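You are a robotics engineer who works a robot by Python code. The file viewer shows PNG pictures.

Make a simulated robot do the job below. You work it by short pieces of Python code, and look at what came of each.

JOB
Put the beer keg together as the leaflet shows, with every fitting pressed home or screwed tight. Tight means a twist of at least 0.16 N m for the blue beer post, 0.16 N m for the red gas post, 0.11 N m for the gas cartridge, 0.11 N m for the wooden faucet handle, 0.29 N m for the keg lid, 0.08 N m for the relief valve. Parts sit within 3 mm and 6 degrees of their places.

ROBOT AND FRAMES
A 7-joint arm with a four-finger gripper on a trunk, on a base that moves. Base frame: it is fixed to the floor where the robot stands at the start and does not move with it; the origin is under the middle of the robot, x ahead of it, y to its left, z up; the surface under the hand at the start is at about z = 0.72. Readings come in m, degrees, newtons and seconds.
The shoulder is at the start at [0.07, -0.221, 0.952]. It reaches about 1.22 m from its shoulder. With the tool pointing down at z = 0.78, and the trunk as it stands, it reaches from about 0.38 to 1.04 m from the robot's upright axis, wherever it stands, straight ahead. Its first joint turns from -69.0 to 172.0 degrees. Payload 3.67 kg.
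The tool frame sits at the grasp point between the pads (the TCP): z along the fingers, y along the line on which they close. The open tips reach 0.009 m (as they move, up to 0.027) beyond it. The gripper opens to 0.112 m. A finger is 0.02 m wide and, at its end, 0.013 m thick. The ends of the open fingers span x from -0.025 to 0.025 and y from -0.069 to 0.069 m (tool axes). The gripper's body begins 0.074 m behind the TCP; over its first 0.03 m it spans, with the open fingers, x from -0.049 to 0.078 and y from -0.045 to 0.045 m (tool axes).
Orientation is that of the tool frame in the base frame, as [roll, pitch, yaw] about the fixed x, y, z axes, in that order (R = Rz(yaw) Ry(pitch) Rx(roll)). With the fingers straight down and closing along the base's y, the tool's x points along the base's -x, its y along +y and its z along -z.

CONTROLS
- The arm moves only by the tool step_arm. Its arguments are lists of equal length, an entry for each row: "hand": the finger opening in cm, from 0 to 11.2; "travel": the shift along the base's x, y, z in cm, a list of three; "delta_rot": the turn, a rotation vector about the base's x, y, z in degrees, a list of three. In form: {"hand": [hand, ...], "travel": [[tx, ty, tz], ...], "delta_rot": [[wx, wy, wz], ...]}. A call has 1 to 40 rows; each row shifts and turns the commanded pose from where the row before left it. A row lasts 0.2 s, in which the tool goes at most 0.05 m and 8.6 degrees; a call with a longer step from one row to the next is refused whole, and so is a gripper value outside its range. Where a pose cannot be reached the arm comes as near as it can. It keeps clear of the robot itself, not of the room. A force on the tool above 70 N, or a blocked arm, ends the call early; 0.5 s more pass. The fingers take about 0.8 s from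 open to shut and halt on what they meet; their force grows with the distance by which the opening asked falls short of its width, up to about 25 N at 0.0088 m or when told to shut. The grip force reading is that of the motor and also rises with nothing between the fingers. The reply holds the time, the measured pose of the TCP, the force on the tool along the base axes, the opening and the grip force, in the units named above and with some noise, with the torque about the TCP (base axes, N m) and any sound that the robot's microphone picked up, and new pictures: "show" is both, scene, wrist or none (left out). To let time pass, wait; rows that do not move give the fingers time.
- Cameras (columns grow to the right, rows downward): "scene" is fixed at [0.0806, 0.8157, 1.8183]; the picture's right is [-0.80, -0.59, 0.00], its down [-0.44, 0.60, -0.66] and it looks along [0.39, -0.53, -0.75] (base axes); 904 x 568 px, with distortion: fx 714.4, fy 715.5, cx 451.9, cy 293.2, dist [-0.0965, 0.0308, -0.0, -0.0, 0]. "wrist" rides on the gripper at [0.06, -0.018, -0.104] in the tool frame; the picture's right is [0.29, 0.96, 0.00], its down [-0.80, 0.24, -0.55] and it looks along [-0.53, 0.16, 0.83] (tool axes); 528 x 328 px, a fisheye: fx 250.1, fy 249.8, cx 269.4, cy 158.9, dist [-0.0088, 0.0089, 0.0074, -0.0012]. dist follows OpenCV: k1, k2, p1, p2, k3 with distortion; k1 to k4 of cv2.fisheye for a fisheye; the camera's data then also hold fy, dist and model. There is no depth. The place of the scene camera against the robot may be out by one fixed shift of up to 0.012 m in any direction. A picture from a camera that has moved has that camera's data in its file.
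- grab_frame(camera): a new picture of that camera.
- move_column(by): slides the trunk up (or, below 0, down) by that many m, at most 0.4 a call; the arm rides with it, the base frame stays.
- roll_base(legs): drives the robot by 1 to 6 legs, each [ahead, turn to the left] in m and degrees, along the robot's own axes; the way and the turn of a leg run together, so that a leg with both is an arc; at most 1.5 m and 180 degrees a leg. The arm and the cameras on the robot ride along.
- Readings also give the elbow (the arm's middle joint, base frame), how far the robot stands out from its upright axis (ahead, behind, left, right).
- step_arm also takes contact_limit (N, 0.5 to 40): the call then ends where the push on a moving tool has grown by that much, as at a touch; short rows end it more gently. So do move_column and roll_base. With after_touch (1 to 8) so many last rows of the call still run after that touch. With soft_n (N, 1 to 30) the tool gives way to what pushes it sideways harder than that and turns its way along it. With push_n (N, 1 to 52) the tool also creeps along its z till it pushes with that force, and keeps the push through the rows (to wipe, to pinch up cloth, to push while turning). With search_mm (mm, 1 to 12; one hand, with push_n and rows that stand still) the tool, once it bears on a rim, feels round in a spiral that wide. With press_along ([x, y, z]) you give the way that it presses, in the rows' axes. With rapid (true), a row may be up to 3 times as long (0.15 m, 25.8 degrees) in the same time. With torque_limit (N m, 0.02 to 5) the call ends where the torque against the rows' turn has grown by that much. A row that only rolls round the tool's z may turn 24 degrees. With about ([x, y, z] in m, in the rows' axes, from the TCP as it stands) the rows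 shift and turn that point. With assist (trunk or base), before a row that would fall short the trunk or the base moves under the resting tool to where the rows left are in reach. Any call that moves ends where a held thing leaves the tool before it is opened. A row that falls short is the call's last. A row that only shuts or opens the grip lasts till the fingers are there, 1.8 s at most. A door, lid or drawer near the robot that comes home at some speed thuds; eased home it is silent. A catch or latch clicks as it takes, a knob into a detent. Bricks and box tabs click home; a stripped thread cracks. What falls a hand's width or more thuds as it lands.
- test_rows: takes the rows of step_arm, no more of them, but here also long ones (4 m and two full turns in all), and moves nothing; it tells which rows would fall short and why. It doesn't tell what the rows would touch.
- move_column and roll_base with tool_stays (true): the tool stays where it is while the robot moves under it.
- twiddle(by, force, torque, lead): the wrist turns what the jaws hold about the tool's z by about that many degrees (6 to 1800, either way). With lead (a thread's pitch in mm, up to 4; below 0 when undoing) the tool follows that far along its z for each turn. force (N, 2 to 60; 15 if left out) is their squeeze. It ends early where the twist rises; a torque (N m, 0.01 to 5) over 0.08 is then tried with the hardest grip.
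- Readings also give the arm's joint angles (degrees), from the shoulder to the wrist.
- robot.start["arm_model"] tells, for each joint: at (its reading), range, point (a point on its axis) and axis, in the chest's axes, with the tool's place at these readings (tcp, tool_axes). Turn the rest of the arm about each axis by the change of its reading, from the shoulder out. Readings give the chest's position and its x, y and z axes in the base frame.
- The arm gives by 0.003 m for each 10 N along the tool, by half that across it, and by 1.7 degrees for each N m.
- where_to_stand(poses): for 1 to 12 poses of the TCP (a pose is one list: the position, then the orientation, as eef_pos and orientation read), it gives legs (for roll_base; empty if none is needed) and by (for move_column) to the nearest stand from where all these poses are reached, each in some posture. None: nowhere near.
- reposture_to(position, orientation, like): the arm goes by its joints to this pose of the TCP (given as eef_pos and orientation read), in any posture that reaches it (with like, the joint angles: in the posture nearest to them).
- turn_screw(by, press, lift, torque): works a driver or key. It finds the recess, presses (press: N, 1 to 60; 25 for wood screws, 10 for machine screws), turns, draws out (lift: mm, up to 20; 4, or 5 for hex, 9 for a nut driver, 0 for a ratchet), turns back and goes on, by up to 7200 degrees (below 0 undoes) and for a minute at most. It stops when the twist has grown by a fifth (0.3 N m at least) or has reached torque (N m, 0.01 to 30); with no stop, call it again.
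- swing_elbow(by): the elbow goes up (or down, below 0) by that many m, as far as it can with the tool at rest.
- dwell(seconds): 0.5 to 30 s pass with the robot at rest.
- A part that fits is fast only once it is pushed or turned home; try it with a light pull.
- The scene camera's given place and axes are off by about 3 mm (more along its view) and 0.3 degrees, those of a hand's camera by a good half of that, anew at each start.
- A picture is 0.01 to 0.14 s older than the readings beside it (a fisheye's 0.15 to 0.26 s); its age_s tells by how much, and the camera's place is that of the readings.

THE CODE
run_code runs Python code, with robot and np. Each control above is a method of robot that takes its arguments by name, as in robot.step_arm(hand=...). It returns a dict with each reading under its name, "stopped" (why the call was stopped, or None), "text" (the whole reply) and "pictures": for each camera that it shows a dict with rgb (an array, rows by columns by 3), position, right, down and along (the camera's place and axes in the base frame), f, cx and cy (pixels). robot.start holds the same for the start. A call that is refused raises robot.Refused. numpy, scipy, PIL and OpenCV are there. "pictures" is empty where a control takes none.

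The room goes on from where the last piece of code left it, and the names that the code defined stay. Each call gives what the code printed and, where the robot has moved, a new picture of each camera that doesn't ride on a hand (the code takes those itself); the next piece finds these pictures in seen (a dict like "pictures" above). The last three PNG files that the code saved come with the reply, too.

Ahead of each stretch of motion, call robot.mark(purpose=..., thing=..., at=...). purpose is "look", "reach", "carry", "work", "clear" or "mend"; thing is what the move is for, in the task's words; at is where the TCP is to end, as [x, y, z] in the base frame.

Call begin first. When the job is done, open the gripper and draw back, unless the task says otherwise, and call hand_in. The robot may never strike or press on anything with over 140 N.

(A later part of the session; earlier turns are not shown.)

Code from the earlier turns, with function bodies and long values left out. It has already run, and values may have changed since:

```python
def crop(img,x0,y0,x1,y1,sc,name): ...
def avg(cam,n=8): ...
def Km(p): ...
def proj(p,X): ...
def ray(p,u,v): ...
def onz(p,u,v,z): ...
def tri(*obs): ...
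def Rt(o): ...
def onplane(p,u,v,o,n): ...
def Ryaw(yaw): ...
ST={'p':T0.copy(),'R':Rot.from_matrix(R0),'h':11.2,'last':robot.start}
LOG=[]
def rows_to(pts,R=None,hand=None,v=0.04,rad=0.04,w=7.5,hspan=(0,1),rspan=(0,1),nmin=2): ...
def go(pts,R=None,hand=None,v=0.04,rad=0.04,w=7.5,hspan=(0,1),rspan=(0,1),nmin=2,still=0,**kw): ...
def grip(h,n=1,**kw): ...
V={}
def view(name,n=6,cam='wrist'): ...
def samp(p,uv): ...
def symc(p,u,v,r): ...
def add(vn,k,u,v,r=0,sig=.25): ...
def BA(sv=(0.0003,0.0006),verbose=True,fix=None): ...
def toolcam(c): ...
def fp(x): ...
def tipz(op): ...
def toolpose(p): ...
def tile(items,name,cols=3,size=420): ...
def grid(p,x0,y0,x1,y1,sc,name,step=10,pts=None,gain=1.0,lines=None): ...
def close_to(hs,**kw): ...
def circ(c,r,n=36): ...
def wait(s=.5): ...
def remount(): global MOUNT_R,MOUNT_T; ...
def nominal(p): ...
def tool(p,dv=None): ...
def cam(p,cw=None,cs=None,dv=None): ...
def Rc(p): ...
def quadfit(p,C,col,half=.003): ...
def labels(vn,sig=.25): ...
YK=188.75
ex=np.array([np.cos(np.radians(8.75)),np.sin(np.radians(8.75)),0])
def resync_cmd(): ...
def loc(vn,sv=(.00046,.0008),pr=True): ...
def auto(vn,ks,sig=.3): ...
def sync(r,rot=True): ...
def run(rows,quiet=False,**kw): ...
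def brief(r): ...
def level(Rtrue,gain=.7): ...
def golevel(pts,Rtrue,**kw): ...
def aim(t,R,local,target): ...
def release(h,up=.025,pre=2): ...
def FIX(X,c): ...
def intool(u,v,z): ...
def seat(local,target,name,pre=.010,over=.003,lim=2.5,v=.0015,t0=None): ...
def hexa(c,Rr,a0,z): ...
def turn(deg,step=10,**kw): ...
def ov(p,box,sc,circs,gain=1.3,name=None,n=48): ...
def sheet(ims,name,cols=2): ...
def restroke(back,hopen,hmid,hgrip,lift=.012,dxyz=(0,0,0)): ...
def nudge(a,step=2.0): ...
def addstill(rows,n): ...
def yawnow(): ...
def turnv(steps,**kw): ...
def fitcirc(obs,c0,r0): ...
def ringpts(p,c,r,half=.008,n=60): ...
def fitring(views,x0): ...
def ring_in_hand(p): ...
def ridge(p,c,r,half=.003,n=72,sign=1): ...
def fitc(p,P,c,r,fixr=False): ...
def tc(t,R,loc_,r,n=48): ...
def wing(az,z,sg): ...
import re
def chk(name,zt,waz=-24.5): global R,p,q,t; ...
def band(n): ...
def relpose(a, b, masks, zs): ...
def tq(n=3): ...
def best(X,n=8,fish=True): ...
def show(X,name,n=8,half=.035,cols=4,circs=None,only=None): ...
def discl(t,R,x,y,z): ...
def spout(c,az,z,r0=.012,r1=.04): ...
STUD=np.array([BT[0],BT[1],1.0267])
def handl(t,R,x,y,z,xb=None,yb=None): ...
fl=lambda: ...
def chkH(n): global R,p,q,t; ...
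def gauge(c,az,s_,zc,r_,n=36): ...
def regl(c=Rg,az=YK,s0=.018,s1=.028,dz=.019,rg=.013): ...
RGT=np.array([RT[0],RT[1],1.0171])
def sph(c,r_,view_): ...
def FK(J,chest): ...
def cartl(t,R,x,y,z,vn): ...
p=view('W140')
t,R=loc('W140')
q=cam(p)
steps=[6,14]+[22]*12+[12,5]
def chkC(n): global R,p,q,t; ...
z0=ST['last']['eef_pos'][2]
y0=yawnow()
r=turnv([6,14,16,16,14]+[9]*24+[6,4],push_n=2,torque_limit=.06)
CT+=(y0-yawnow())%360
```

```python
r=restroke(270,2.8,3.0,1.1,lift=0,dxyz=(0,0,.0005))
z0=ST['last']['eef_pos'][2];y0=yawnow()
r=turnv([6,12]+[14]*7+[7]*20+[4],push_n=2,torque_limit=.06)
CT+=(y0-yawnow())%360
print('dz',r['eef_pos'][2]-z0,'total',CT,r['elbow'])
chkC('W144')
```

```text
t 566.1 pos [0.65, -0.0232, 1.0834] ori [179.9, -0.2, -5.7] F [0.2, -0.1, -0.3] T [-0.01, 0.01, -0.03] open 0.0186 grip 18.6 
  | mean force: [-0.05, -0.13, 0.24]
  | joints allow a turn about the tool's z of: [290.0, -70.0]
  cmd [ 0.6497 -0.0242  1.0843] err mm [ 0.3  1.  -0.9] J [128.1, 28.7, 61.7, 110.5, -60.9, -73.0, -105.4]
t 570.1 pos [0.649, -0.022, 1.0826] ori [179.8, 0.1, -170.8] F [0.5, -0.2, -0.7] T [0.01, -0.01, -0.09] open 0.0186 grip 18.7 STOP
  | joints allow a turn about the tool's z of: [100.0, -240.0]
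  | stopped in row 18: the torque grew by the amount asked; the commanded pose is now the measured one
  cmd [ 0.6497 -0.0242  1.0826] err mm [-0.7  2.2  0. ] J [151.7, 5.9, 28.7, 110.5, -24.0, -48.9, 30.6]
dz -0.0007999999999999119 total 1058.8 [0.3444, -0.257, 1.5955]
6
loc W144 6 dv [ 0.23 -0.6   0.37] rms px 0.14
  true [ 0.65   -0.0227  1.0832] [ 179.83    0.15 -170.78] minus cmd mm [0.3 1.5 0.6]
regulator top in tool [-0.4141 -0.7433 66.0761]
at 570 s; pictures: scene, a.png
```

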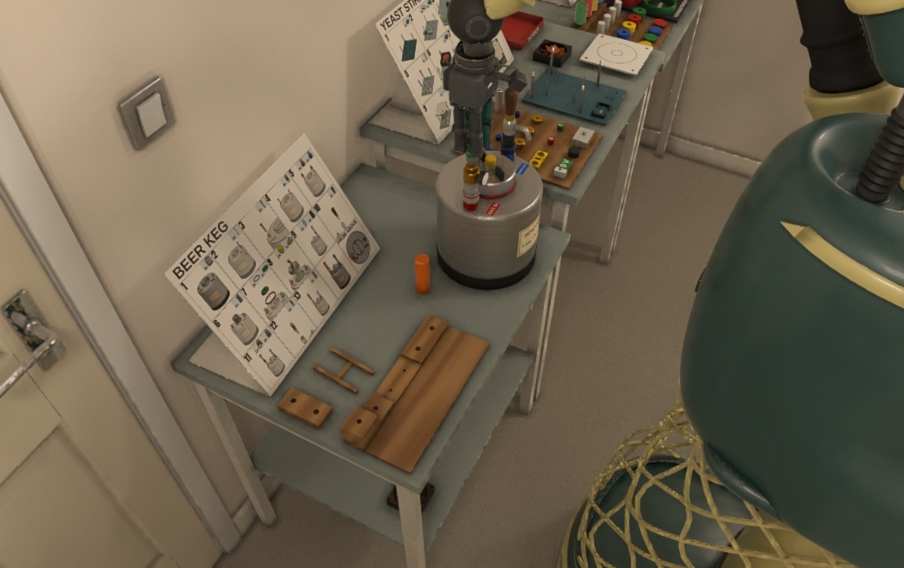

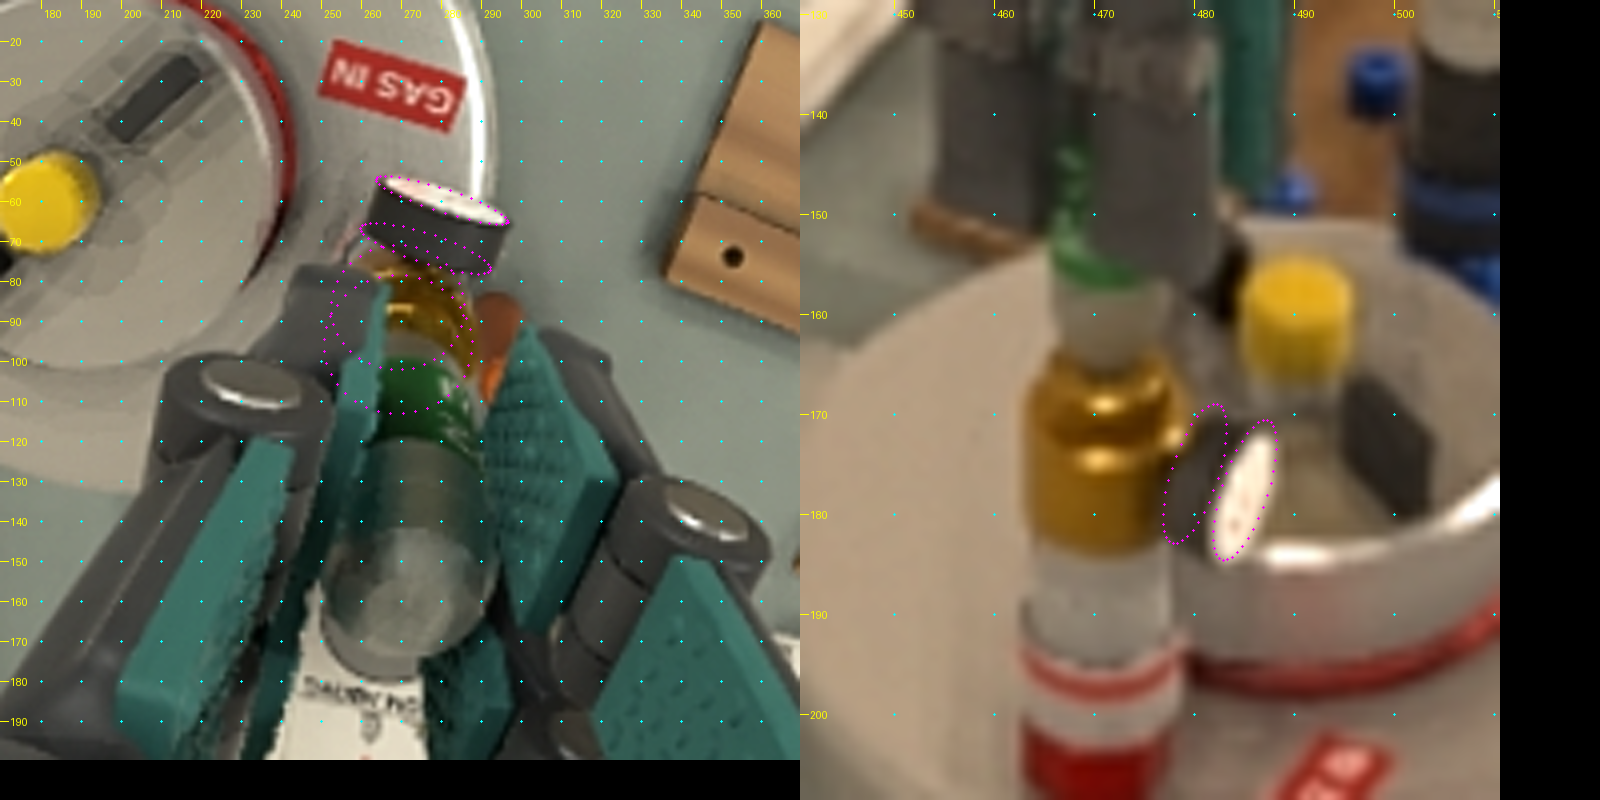

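```python
for a in(4,4,3,3,3,3,3):
    nudge(a);m=tq(2)
    if m>.138: break
chkC('W145')
print(ST['last']['text'])
```

```text
yaw -174.3 T [0.03, 0.02, 0.11] F [-0.4, 0.3, 1.4] open 0.0186  []
  Tz [0.11, 0.13, 0.13] mean 0.123
yaw -178.3 T [0.02, 0.05, 0.12] F [-0.5, -0.3, 1.1] open 0.0186  []
  Tz [0.12, 0.13, 0.12] mean 0.123
yaw 178.6 T [-0.05, 0.15, 0.14] F [-2.0, -0.5, 0.4] open 0.0186  []
  Tz [0.14, 0.14, 0.12] mean 0.133
yaw 175.6 T [0.01, 0.01, 0.12] F [-0.1, -0.7, 0.3] open 0.0186  []
  Tz [0.12, 0.11, 0.06] mean 0.097
yaw 172.9 T [0.06, 0.03, 0.15] F [0.7, 1.5, -0.1] open 0.0186  []
  Tz [0.15, 0.1, 0.12] mean 0.123
yaw 169.5 T [0.05, 0.07, 0.06] F [-0.1, 1.0, 0.2] open 0.0186  []
  Tz [0.06, 0.09, 0.06] mean 0.07
yaw 166.6 T [0.02, 0.03, 0.16] F [0.7, 0.2, 0.9] open 0.0186  []
  Tz [0.16, 0.14, 0.11] mean 0.137
8
loc W145 8 dv [0.15 0.14 0.28] rms px 0.19
  true [ 0.6507 -0.0224  1.0829] [179.79   0.12 166.69] minus cmd mm [1.  1.8 0.3]
regulator top in tool [ 0.0528 -1.0022 65.8129]
time: 579.8
eef_pos: [0.6509, -0.0225, 1.0831]
orientation: [179.8, 0.2, 166.6]
wrist_force: [-0.1, 0.4, 1.4]
mean force: [-0.43, 0.48, 0.75]
torque: [0.04, 0.0, 0.11]
opening: 0.0186
grip_force: 18.2
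joint angles: [154.0, 1.2, 24.4, 110.5, -15.6, -46.9, 45.8]
elbow: [0.3277, -0.2176, 1.6068]
joints allow a turn about the tool's z of: [70.0, -260.0]
trunk travel left (down, up): [-0.6, 0.24]
robot x, y, heading: [0.0034, -0.0006, 0.1]
stands out: [0.719, 0.28, 0.3, 0.3]
chest position: [-0.0007, -0.0002, 1.1519]
chest axes: [[1.0, 0.0, -0.0001], [0.0, 1.0, 0.0002], [0.0001, -0.0002, 1.0]]
at 580 s; pictures: scene, a.png
```

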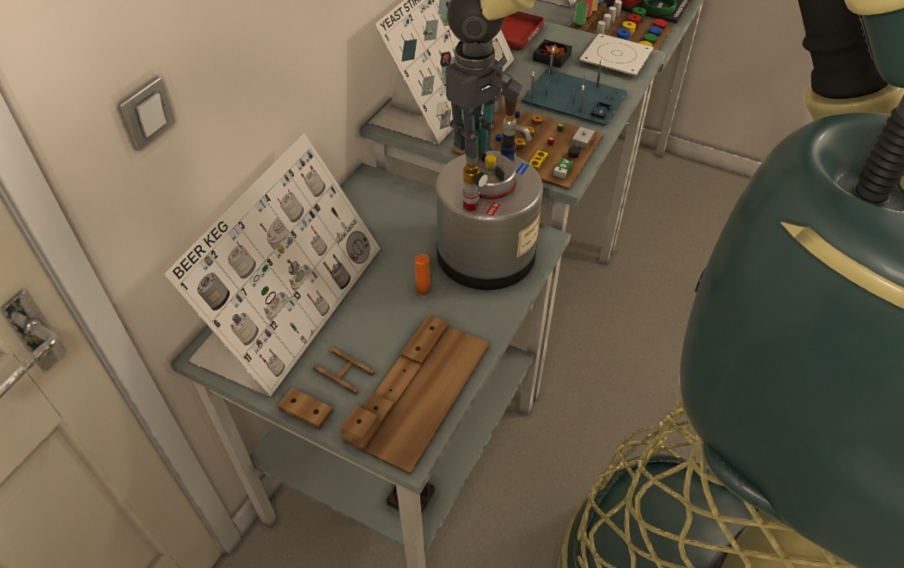

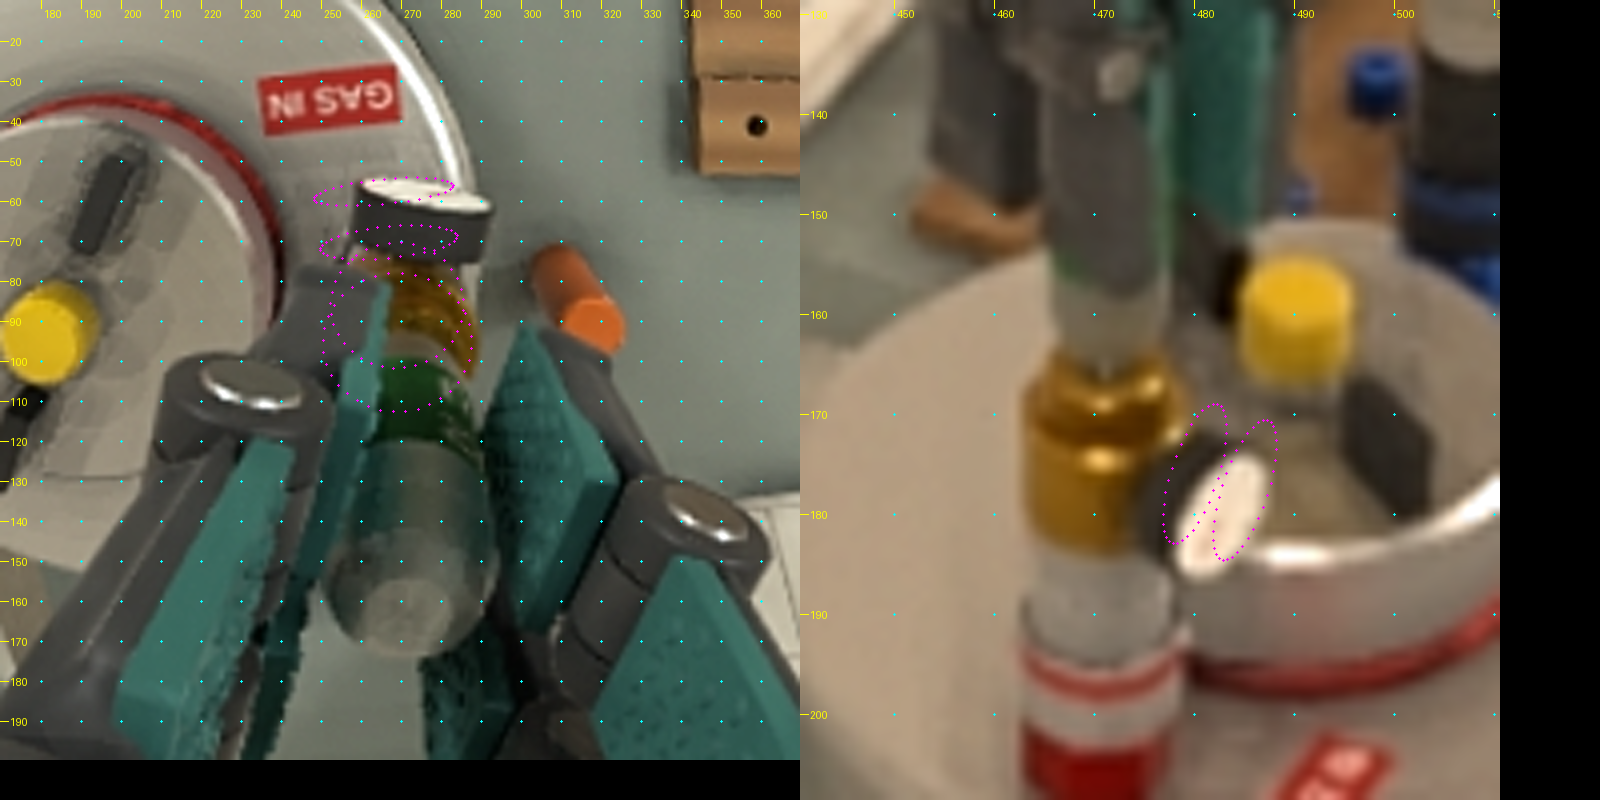

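```python
p=V['W145'];q=cam(p)
ims=[grid(p,245,45,305,85,10,None,gain=1.3,lines=[proj(q,c) for c in regl(RGT+[0.0002,-.0004,0],az=az)[4:]]) for az in(176,173,170)]
p=V['W144'];q=cam(p)
ims+=[grid(p,245,45,305,85,10,None,gain=1.3,lines=[proj(q,c) for c in regl(RGT+[0.0002,-.0004,0],az=YK)[4:]])]
for k in('S144','S145'):
    ims.append(grid(V[k],455,188,491,212,16,None,gain=1.8))
sheet(ims,'a.png',3)
ims=[]
for k in('W144','W145','W133','W138'):
    p=V[k];q=cam(p);uv=proj(q,STUD-ex*.02-[0,0,.03])[0];print(k,uv)
    u0,v0=max(0,int(uv[0])-45),max(0,int(uv[1])-45)
    ims.append(grid(p,u0,v0,u0+90,v0+90,6,None,gain=1.4,lines=[proj(q,spout(STUD,YK,STUD[2]-.025))]))
for k in('S123','S145'):
    qs=cam(V[k]);ims.append(grid(V[k],497,110,537,150,13,None,gain=1.3,lines=[proj(qs,spout(STUD,YK,STUD[2]-.025))]))
sheet(ims,'b.png',3)
```

```text
W144 [91.3096 30.2265]
W145 [93.027  98.0956]
W133 [57.4879 41.0279]
W138 [397.6845 152.6367]
at 580 s; pictures: a.png, b.png
```

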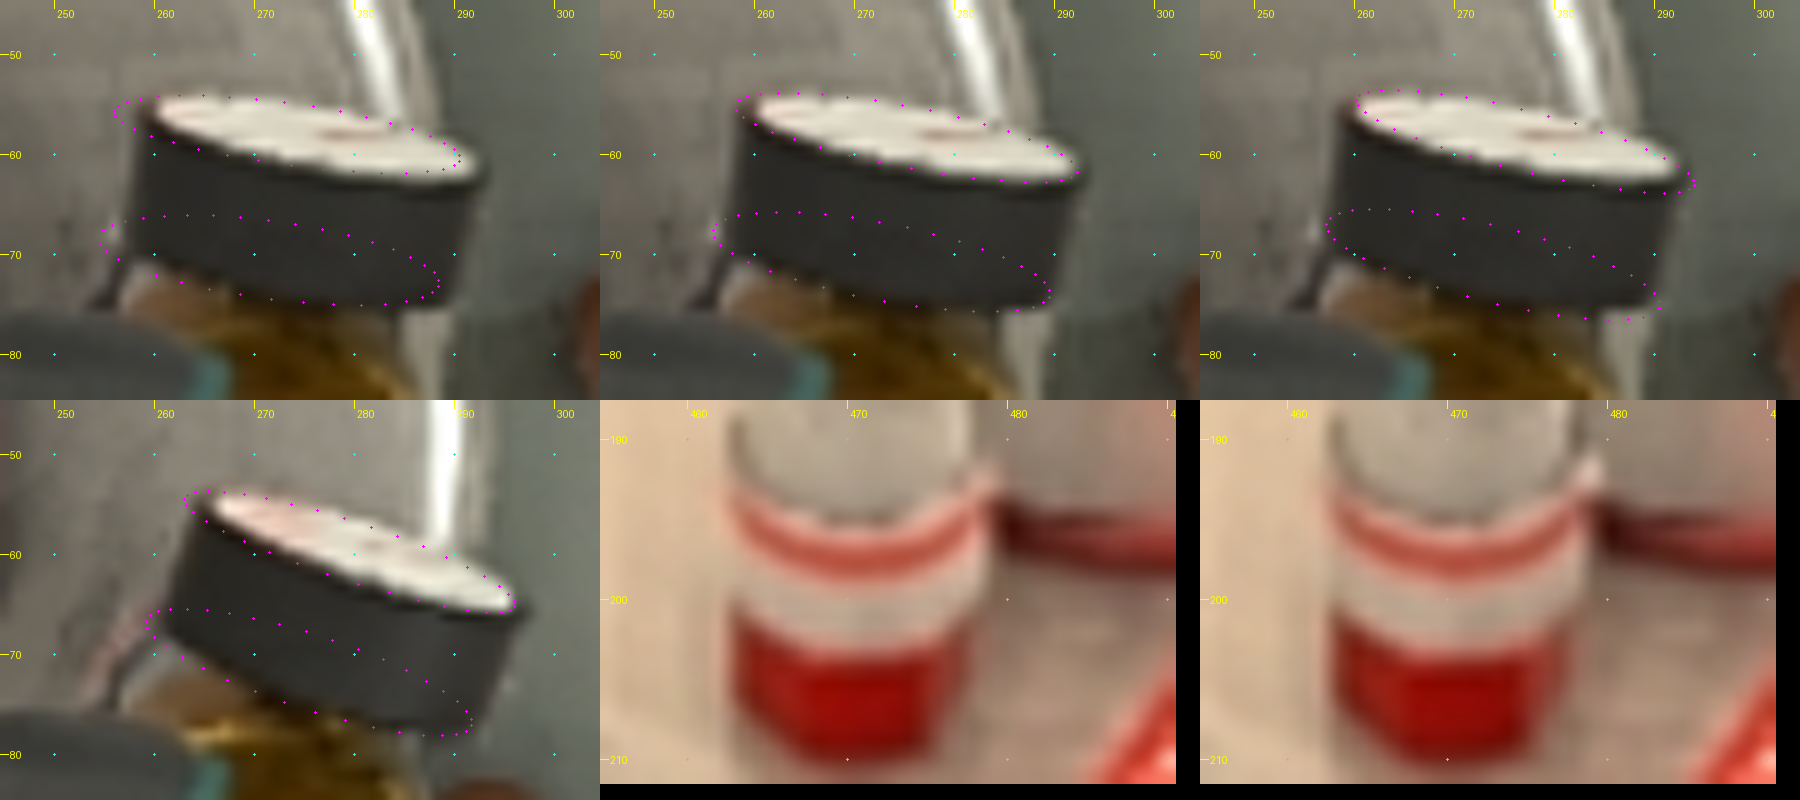

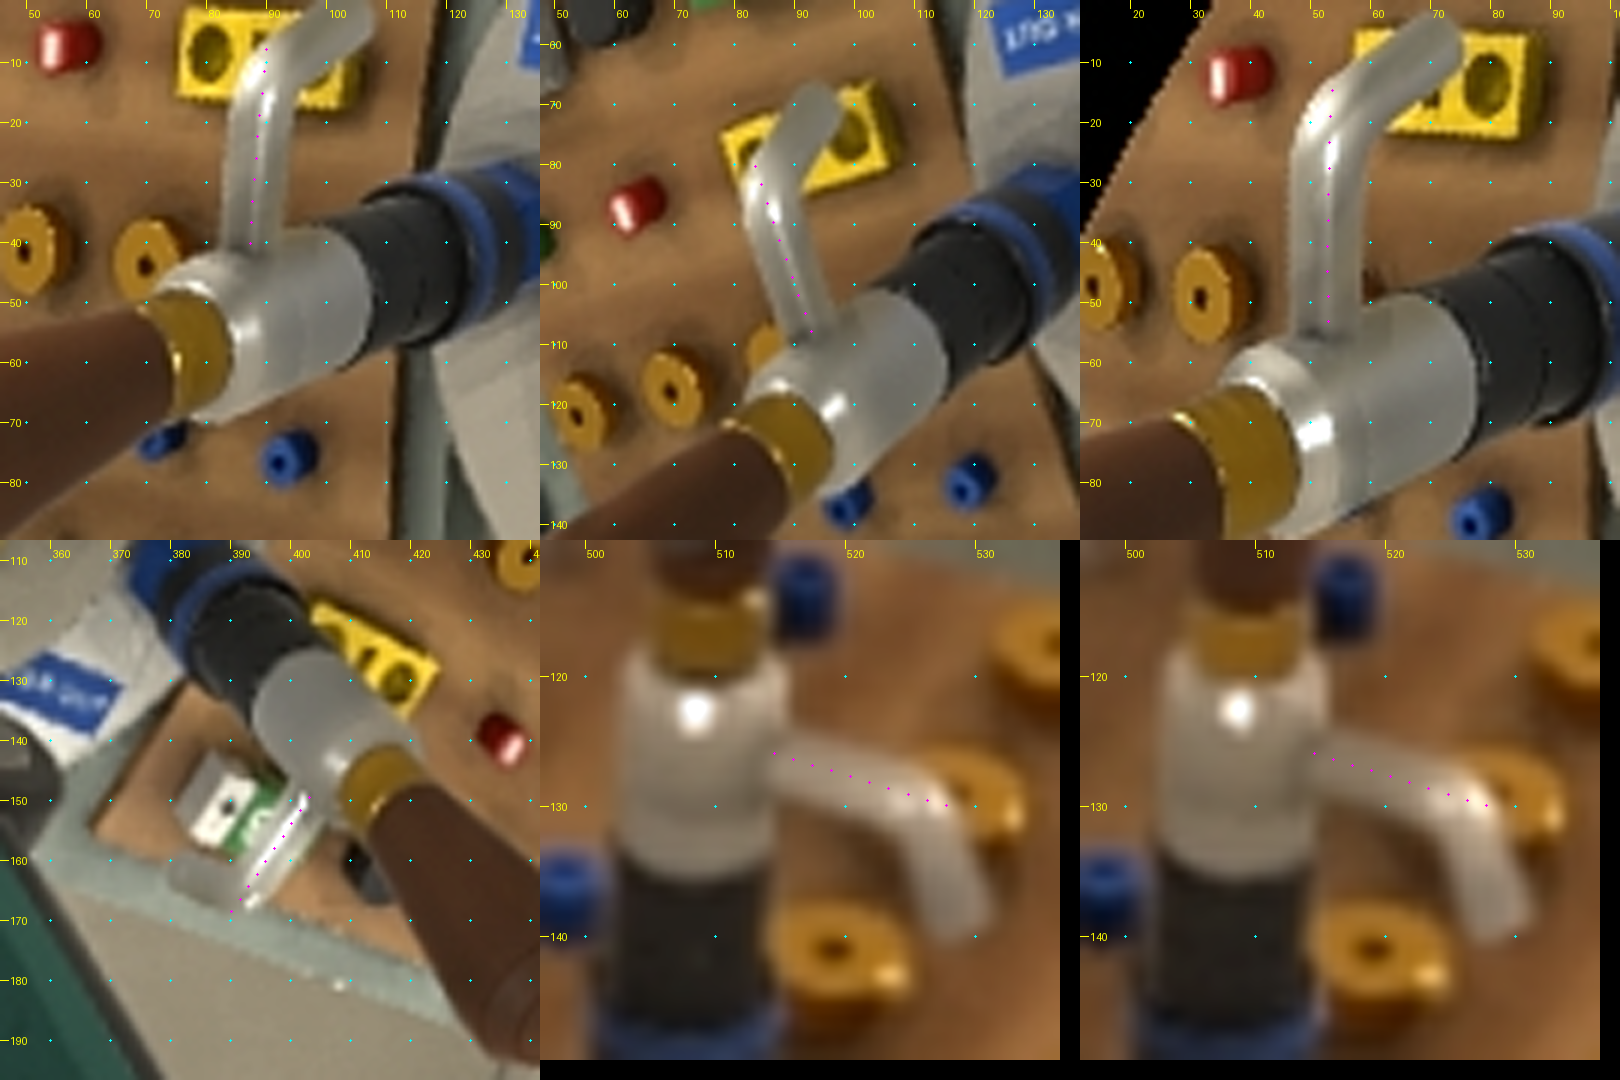

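```python
def fld(l,k):
    m=re.search(r'(?m)^'+k+r': (.*)$',l);return m and m.group(1)
idx=[i for i,l in enumerate(LOG) if 'torque grew' in l]
for i in idx[:5]:
    print('---',i)
    for j in range(i,i+8):
        l=LOG[j];print(fld(l,'time'),fld(l,'eef_pos'),fld(l,'orientation'),fld(l,'torque'),fld(l,'opening'),'STOP' if 'stopped' in l else '')
```

```text
--- 46
146.9 [0.6511, -0.0232, 0.95] [179.9, -0.1, 139.7] [-0.01, 0.01, -0.11] 0.0231 STOP
147.9 [0.6511, -0.0232, 0.95] [179.9, -0.1, 139.2] [-0.02, -0.04, 0.12] 0.0231 
148.4 [0.6511, -0.0232, 0.95] [179.8, -0.2, 138.0] [-0.04, 0.0, 0.11] 0.0231 
148.9 [0.6511, -0.0232, 0.95] [179.9, 0.0, 137.2] [0.03, 0.0, 0.15] 0.0231 
149.8 [0.6511, -0.0232, 0.9499] [180.0, -0.1, 132.2] [-0.02, -0.01, 0.24] 0.0231 
151.7 [0.6487, -0.0233, 1.0008] [179.8, -0.2, 131.7] [0.0, 0.01, -0.02] 0.0291 
157.7 [0.5415, 0.1743, 0.8245] [179.7, -0.2, -21.0] [0.03, -0.02, 0.0] 0.0394 
159.5 [0.5424, 0.1768, 0.7595] [-179.9, -0.1, -21.0] [-0.01, -0.04, -0.01] 0.0363 
--- 65
205.8 [0.675, -0.1842, 0.9493] [179.9, 0.0, 179.5] [0.0, -0.02, -0.12] 0.0232 STOP
206.7 [0.675, -0.1842, 0.9493] [179.9, 0.0, 174.2] [0.01, 0.0, 0.15] 0.0232 
207.6 [0.675, -0.1842, 0.9493] [179.9, 0.1, 169.1] [0.01, 0.0, 0.22] 0.0232 
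210.5 [0.6754, -0.1857, 1.0049] [179.9, -0.1, 168.6] [-0.01, 0.01, 0.01] 0.0289 
213.4 [0.6148, 0.0524, 0.9359] [179.9, 0.1, 128.9] [-0.02, 0.02, 0.02] 0.0766 
215.1 [0.6151, 0.0533, 0.8677] [180.0, 0.0, 128.9] [0.0, -0.02, 0.02] 0.0725 
216.2 [0.6154, 0.053, 0.8673] [180.0, 0.0, 129.1] [0.01, 0.0, -0.01] 0.0576 
219.9 [0.6628, -0.1051, 1.1003] [-180.0, -0.1, 158.9] [0.03, 0.02, 0.0] 0.0576 
--- 105
321.9 [0.6623, -0.1046, 0.9544] [179.8, 0.1, 143.7] [-0.53, 0.48, -0.3] 0.097 STOP
322.3 [0.6624, -0.1046, 0.9544] [179.8, 0.1, 142.9] [-0.56, 0.53, 0.31] 0.097 
323.5 [0.6624, -0.1046, 0.9543] [179.9, 0.0, 139.0] [0.64, -0.62, 0.58] 0.097 
327.5 [0.6629, -0.1038, 1.0183] [-180.0, 0.0, 150.0] [0.0, 0.02, 0.03] 0.1045 
331.4 [0.6718, 0.4109, 0.8402] [179.8, 0.1, -171.1] [-0.01, 0.01, 0.01] 0.0299 
333.1 [0.6758, 0.4116, 0.7688] [179.8, 0.1, -171.1] [-0.03, 0.02, 0.01] 0.0299 
334.7 [0.6759, 0.4127, 0.7681] [179.8, 0.1, -171.1] [0.01, -0.01, 0.01] 0.019 
340.6 [0.6609, -0.1044, 1.0281] [179.9, -0.1, 1.5] [-0.02, 0.02, -0.02] 0.0188 
--- 118
353.9 [0.6618, -0.1033, 1.0014] [179.8, 0.2, -135.7] [-0.04, 0.02, -0.01] 0.0174 STOP
357.1 [0.6624, -0.1038, 1.0037] [179.8, 0.3, 16.0] [0.01, 0.05, 0.02] 0.0174 
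362.0 [0.6633, -0.1048, 1.0071] [180.0, -0.1, 88.6] [0.02, -0.03, -0.03] 0.0148 
366.3 [0.6622, -0.1049, 1.0016] [-180.0, 0.1, 12.6] [0.0, -0.02, 0.0] 0.0181 
367.7 [0.6632, -0.1031, 1.0075] [-180.0, 0.0, 12.5] [0.04, 0.01, -0.04] 0.0148 
372.6 [0.6628, -0.1043, 1.006] [179.9, 0.0, 79.7] [-0.02, 0.01, 0.03] 0.0143 
376.5 [0.6628, -0.1045, 1.0056] [180.0, -0.1, 13.9] [0.02, 0.06, -0.01] 0.0152 
382.0 [0.6626, -0.1036, 1.004] [179.9, -0.1, 80.1] [-0.01, 0.01, 0.02] 0.0146 
--- 127
387.5 [0.6619, -0.1037, 1.0069] [-180.0, 0.0, -21.8] [-0.01, 0.02, 0.02] 0.0122 STOP
390.2 [0.6631, -0.1041, 0.9952] [180.0, 0.0, -15.1] [-0.04, -0.04, -0.03] 0.0179 
391.4 [0.6629, -0.104, 0.9951] [-180.0, 0.1, -18.9] [-0.04, 0.06, 0.13] 0.0176 
391.7 [0.6629, -0.104, 0.9951] [-180.0, 0.1, -19.0] [-0.01, 0.03, 0.1] 0.0176 
392.0 [0.6629, -0.104, 0.9951] [-180.0, 0.1, -19.0] [0.05, 0.05, 0.13] 0.0176 
393.5 [0.6616, -0.1032, 1.0169] [-179.9, 0.1, -19.0] [-0.04, 0.02, 0.0] 0.027 
400.3 [0.5351, 0.3706, 0.8239] [-179.8, 0.0, -171.2] [0.01, 0.03, 0.02] 0.0331 
401.8 [0.5336, 0.3699, 0.7811] [-179.9, 0.0, -171.1] [-0.01, 0.03, 0.03] 0.0331
at 580 s; pictures: none, as the robot has not moved
```

```python
robot.mark(purpose='mend',thing='regulator',at=[float(RGT[0]),float(RGT[1]),1.027])
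d=aim(t,R,[0,0,.010],RGT+[0.0002,-.0003,0]);print(d)
r=run(dict(hand=[2.8,3.7],travel=[[0,0,0],[d[0]*100,d[1]*100,-.2]],delta_rot=[[0,0,0],[0,0,1.0]]),quiet=True)
r=go(ST['p']+[0,0,d[2]+.002+.018],R=[0,0,5.9],v=.014,still=1)
p=view('W146');print(labels('W146'));t,R=loc('W146');q=cam(p)
print('regulator top in tool',R.T@(RGT-t)*1e3)
grid(p,160,20,400,260,5,'a.png',gain=1.5,lines=[proj(q,c) for c in regl(RGT+[0.0002,-.0003,0],az=173.5)[2:]])
```

```text
[ 0.0001 -0.0011 -0.0558]
t 582.5 pos [0.6508, -0.0241, 1.0442] ori [179.9, 0.1, 173.2] F [0.6, 0.2, -0.5] T [-0.03, 0.01, -0.03] open 0.0372 grip 0.1 
  | joints allow a turn about the tool's z of: [80.0, -250.0]
  cmd [ 0.6498 -0.0252  1.0448] err mm [ 1.   1.1 -0.6] J [150.9, 1.5, 24.7, 111.6, -19.0, -43.5, 42.1]
8
loc W146 8 dv [-0.45  0.02  0.48] rms px 0.19
  true [ 0.6503 -0.0234  1.0449] [179.93   0.06 173.21] minus cmd mm [0.5 1.8 0.1]
regulator top in tool [-0.276   0.2507 27.8305]
at 582 s; pictures: scene, a.png
```

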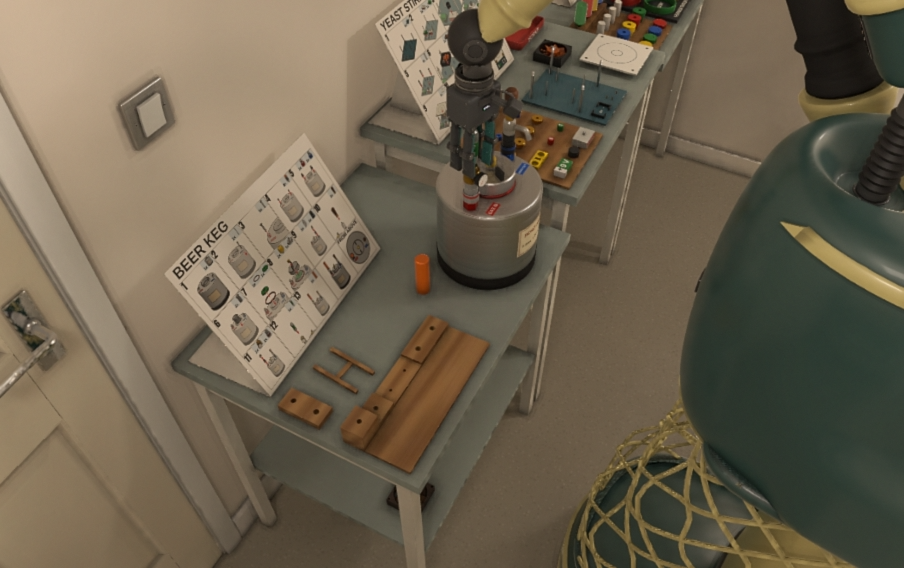

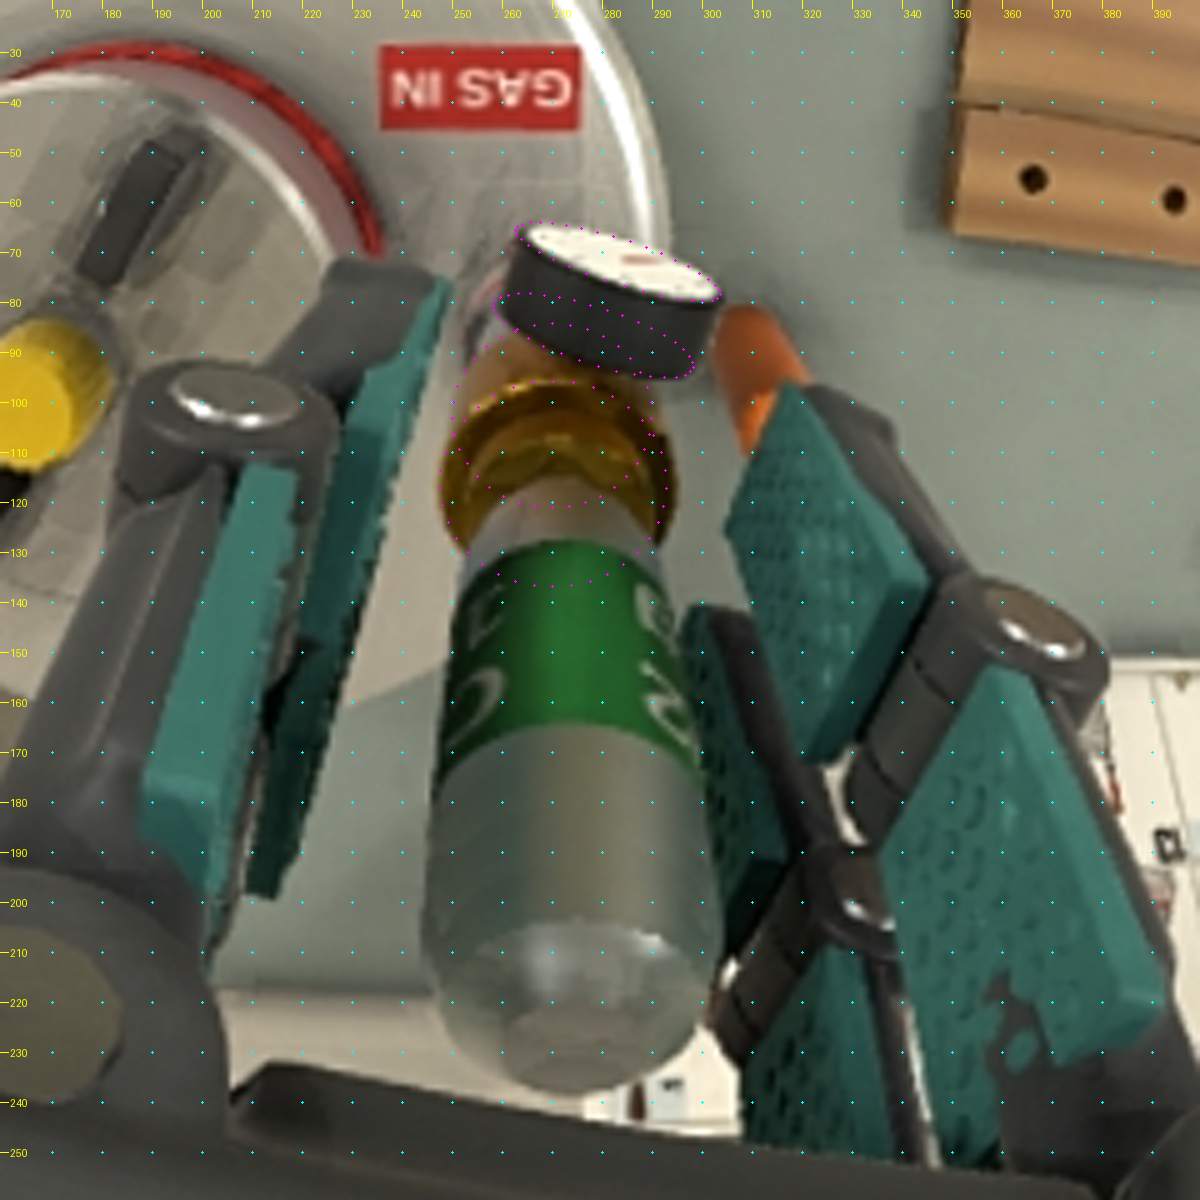

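```python
zs=np.linspace(-.06,-.04,41);dd=[np.hypot(*intool(274.5,229.5,z)[:2]) for z in zs];print('cartridge top tool z',zs[np.argmin(dd)],min(dd))
r=go(ST['p']+[0.0002,0,-.018],v=.004,contact_limit=3)
if not r['stopped']: r=close_to([3.1,1.9,1.9])
p=view('W147');print(labels('W147'));t,R=loc('W147');q=cam(p)
print('regulator top in tool',R.T@(RGT-t)*1e3)
grid(p,160,20,400,260,5,'a.png',gain=1.5,lines=[proj(q,c) for c in regl(RGT+[0.0002,-.0003,0],az=173.5)[2:]])
```

```text
cartridge top tool z -0.0505 0.0009188091304291495
t 584.4 pos [0.6492, -0.0242, 1.0271] ori [179.9, 0.1, 173.2] F [-0.9, -0.5, 0.7] T [0.0, -0.03, -0.03] open 0.0372 grip 0.1 
  | joints allow a turn about the tool's z of: [70.0, -250.0]
  cmd [ 0.65   -0.0252  1.0268] err mm [-0.8  1.   0.3] J [149.7, 0.8, 24.2, 112.1, -19.2, -41.6, 42.2]
t 585.5 pos [0.6494, -0.0242, 1.027] ori [-180.0, 0.1, 173.3] F [0.0, -0.7, 0.8] T [0.0, 0.04, -0.01] open 0.0271 grip 25.0 
  | mean force: [0.64, -0.34, 0.02]
  | joints allow a turn about the tool's z of: [70.0, -250.0]
  cmd [ 0.65   -0.0252  1.0268] err mm [-0.6  1.   0.2] J [149.7, 0.7, 24.2, 112.0, -19.2, -41.6, 42.2]
8
loc W147 8 dv [0.73 0.47 0.31] rms px 0.16
  true [ 0.6506 -0.0233  1.027 ] [179.97   0.07 173.32] minus cmd mm [0.6 1.9 0.2]
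regulator top in tool [-0.0007  0.1932  9.9041]
at 586 s; pictures: scene, a.png
```

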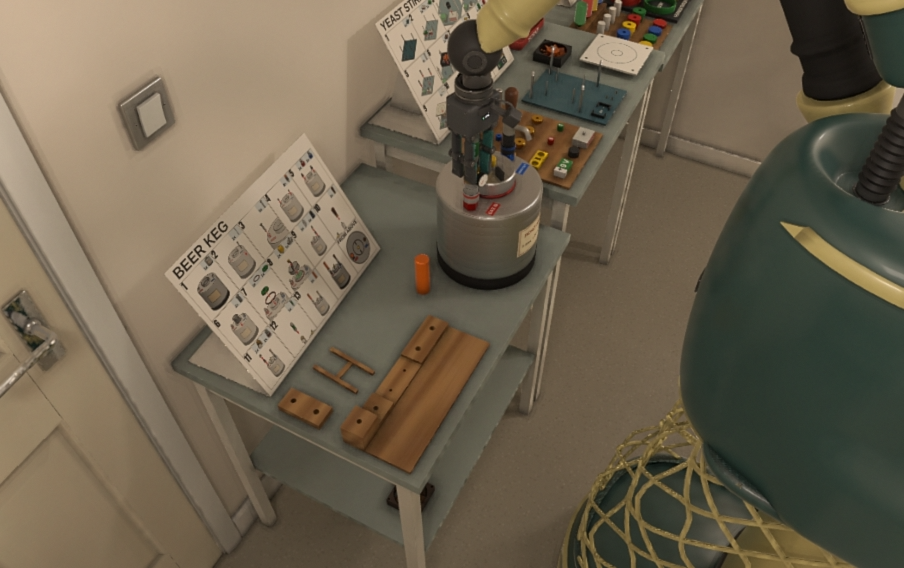

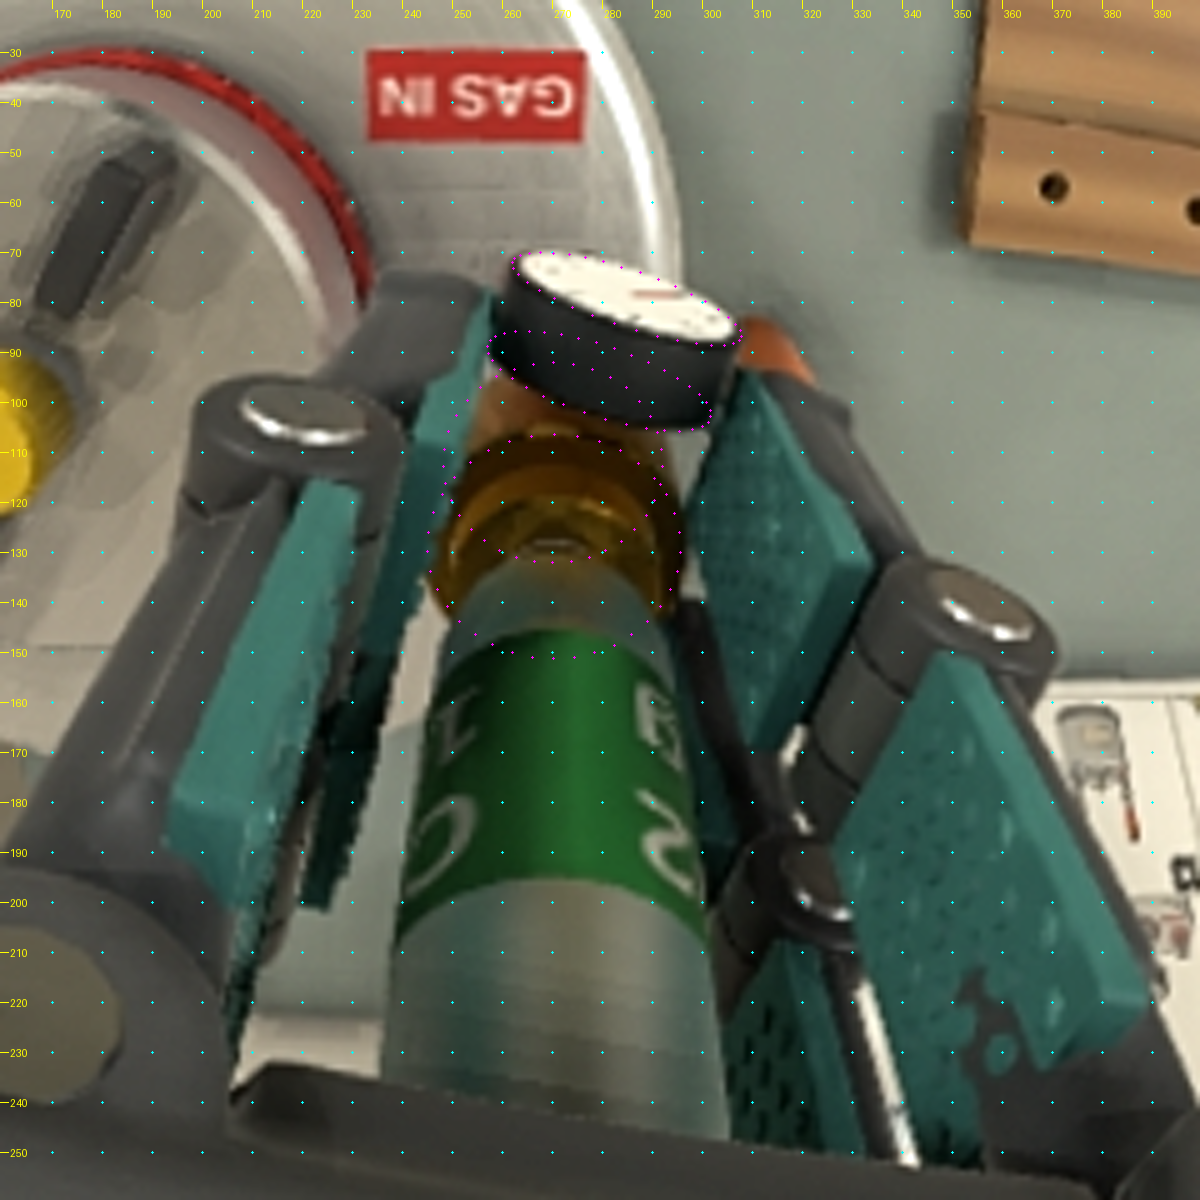

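```python
r=run(dict(hand=[ST['h']]*4,travel=[[0,0,0]]*4,delta_rot=[[0,0,a] for a in(1,1.5,1.5,0)]))
m=tq(1)
if m>-.19:
    r=run(dict(hand=[ST['h']]*8,travel=[[0,0,0]]*8,delta_rot=[[0,0,a] for a in(1.2,2,2,2,2,1.5,1.0,0)]))
p=view('W148');print(labels('W148'));t,R=loc('W148');q=cam(p)
grid(p,160,20,400,260,5,'a.png',gain=1.5,lines=[proj(q,c) for c in regl(RGT+[0.0002,-.0003,0],az=YK)[2:]])
s=view('S148',cam='scene')
sheet([grid(V[k],455,188,491,212,16,None,gain=1.8) for k in('S144','S148')],'b.png')
```

```text
t 586.4 pos [0.6496, -0.0244, 1.027] ori [179.9, 0.1, 177.1] F [-0.6, 0.7, -0.1] T [-0.01, 0.02, -0.14] open 0.0271 grip 24.8 
  | joints allow a turn about the tool's z of: [80.0, -250.0]
  cmd [ 0.65   -0.0252  1.0268] err mm [-0.4  0.8  0.2] J [149.3, 1.6, 24.8, 112.0, -20.5, -42.0, 39.4]
  Tz [-0.14, -0.16] mean -0.15
t 588.4 pos [0.6491, -0.0243, 1.027] ori [179.9, 0.3, -171.1] F [2.5, 0.2, 1.2] T [-0.06, -0.15, -0.11] open 0.0271 grip 24.8 
  | joints allow a turn about the tool's z of: [90.0, -240.0]
  cmd [ 0.65   -0.0252  1.0268] err mm [-0.9  0.9  0.2] J [148.3, 3.7, 26.7, 112.2, -25.0, -42.6, 31.6]
6
loc W148 6 dv [-0.    0.94  0.2 ] rms px 0.63
  true [ 0.6497 -0.0231  1.0271] [ 179.88    0.33 -171.25] minus cmd mm [-0.3  2.1  0.3]
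at 588 s; pictures: scene, a.png, b.png
```

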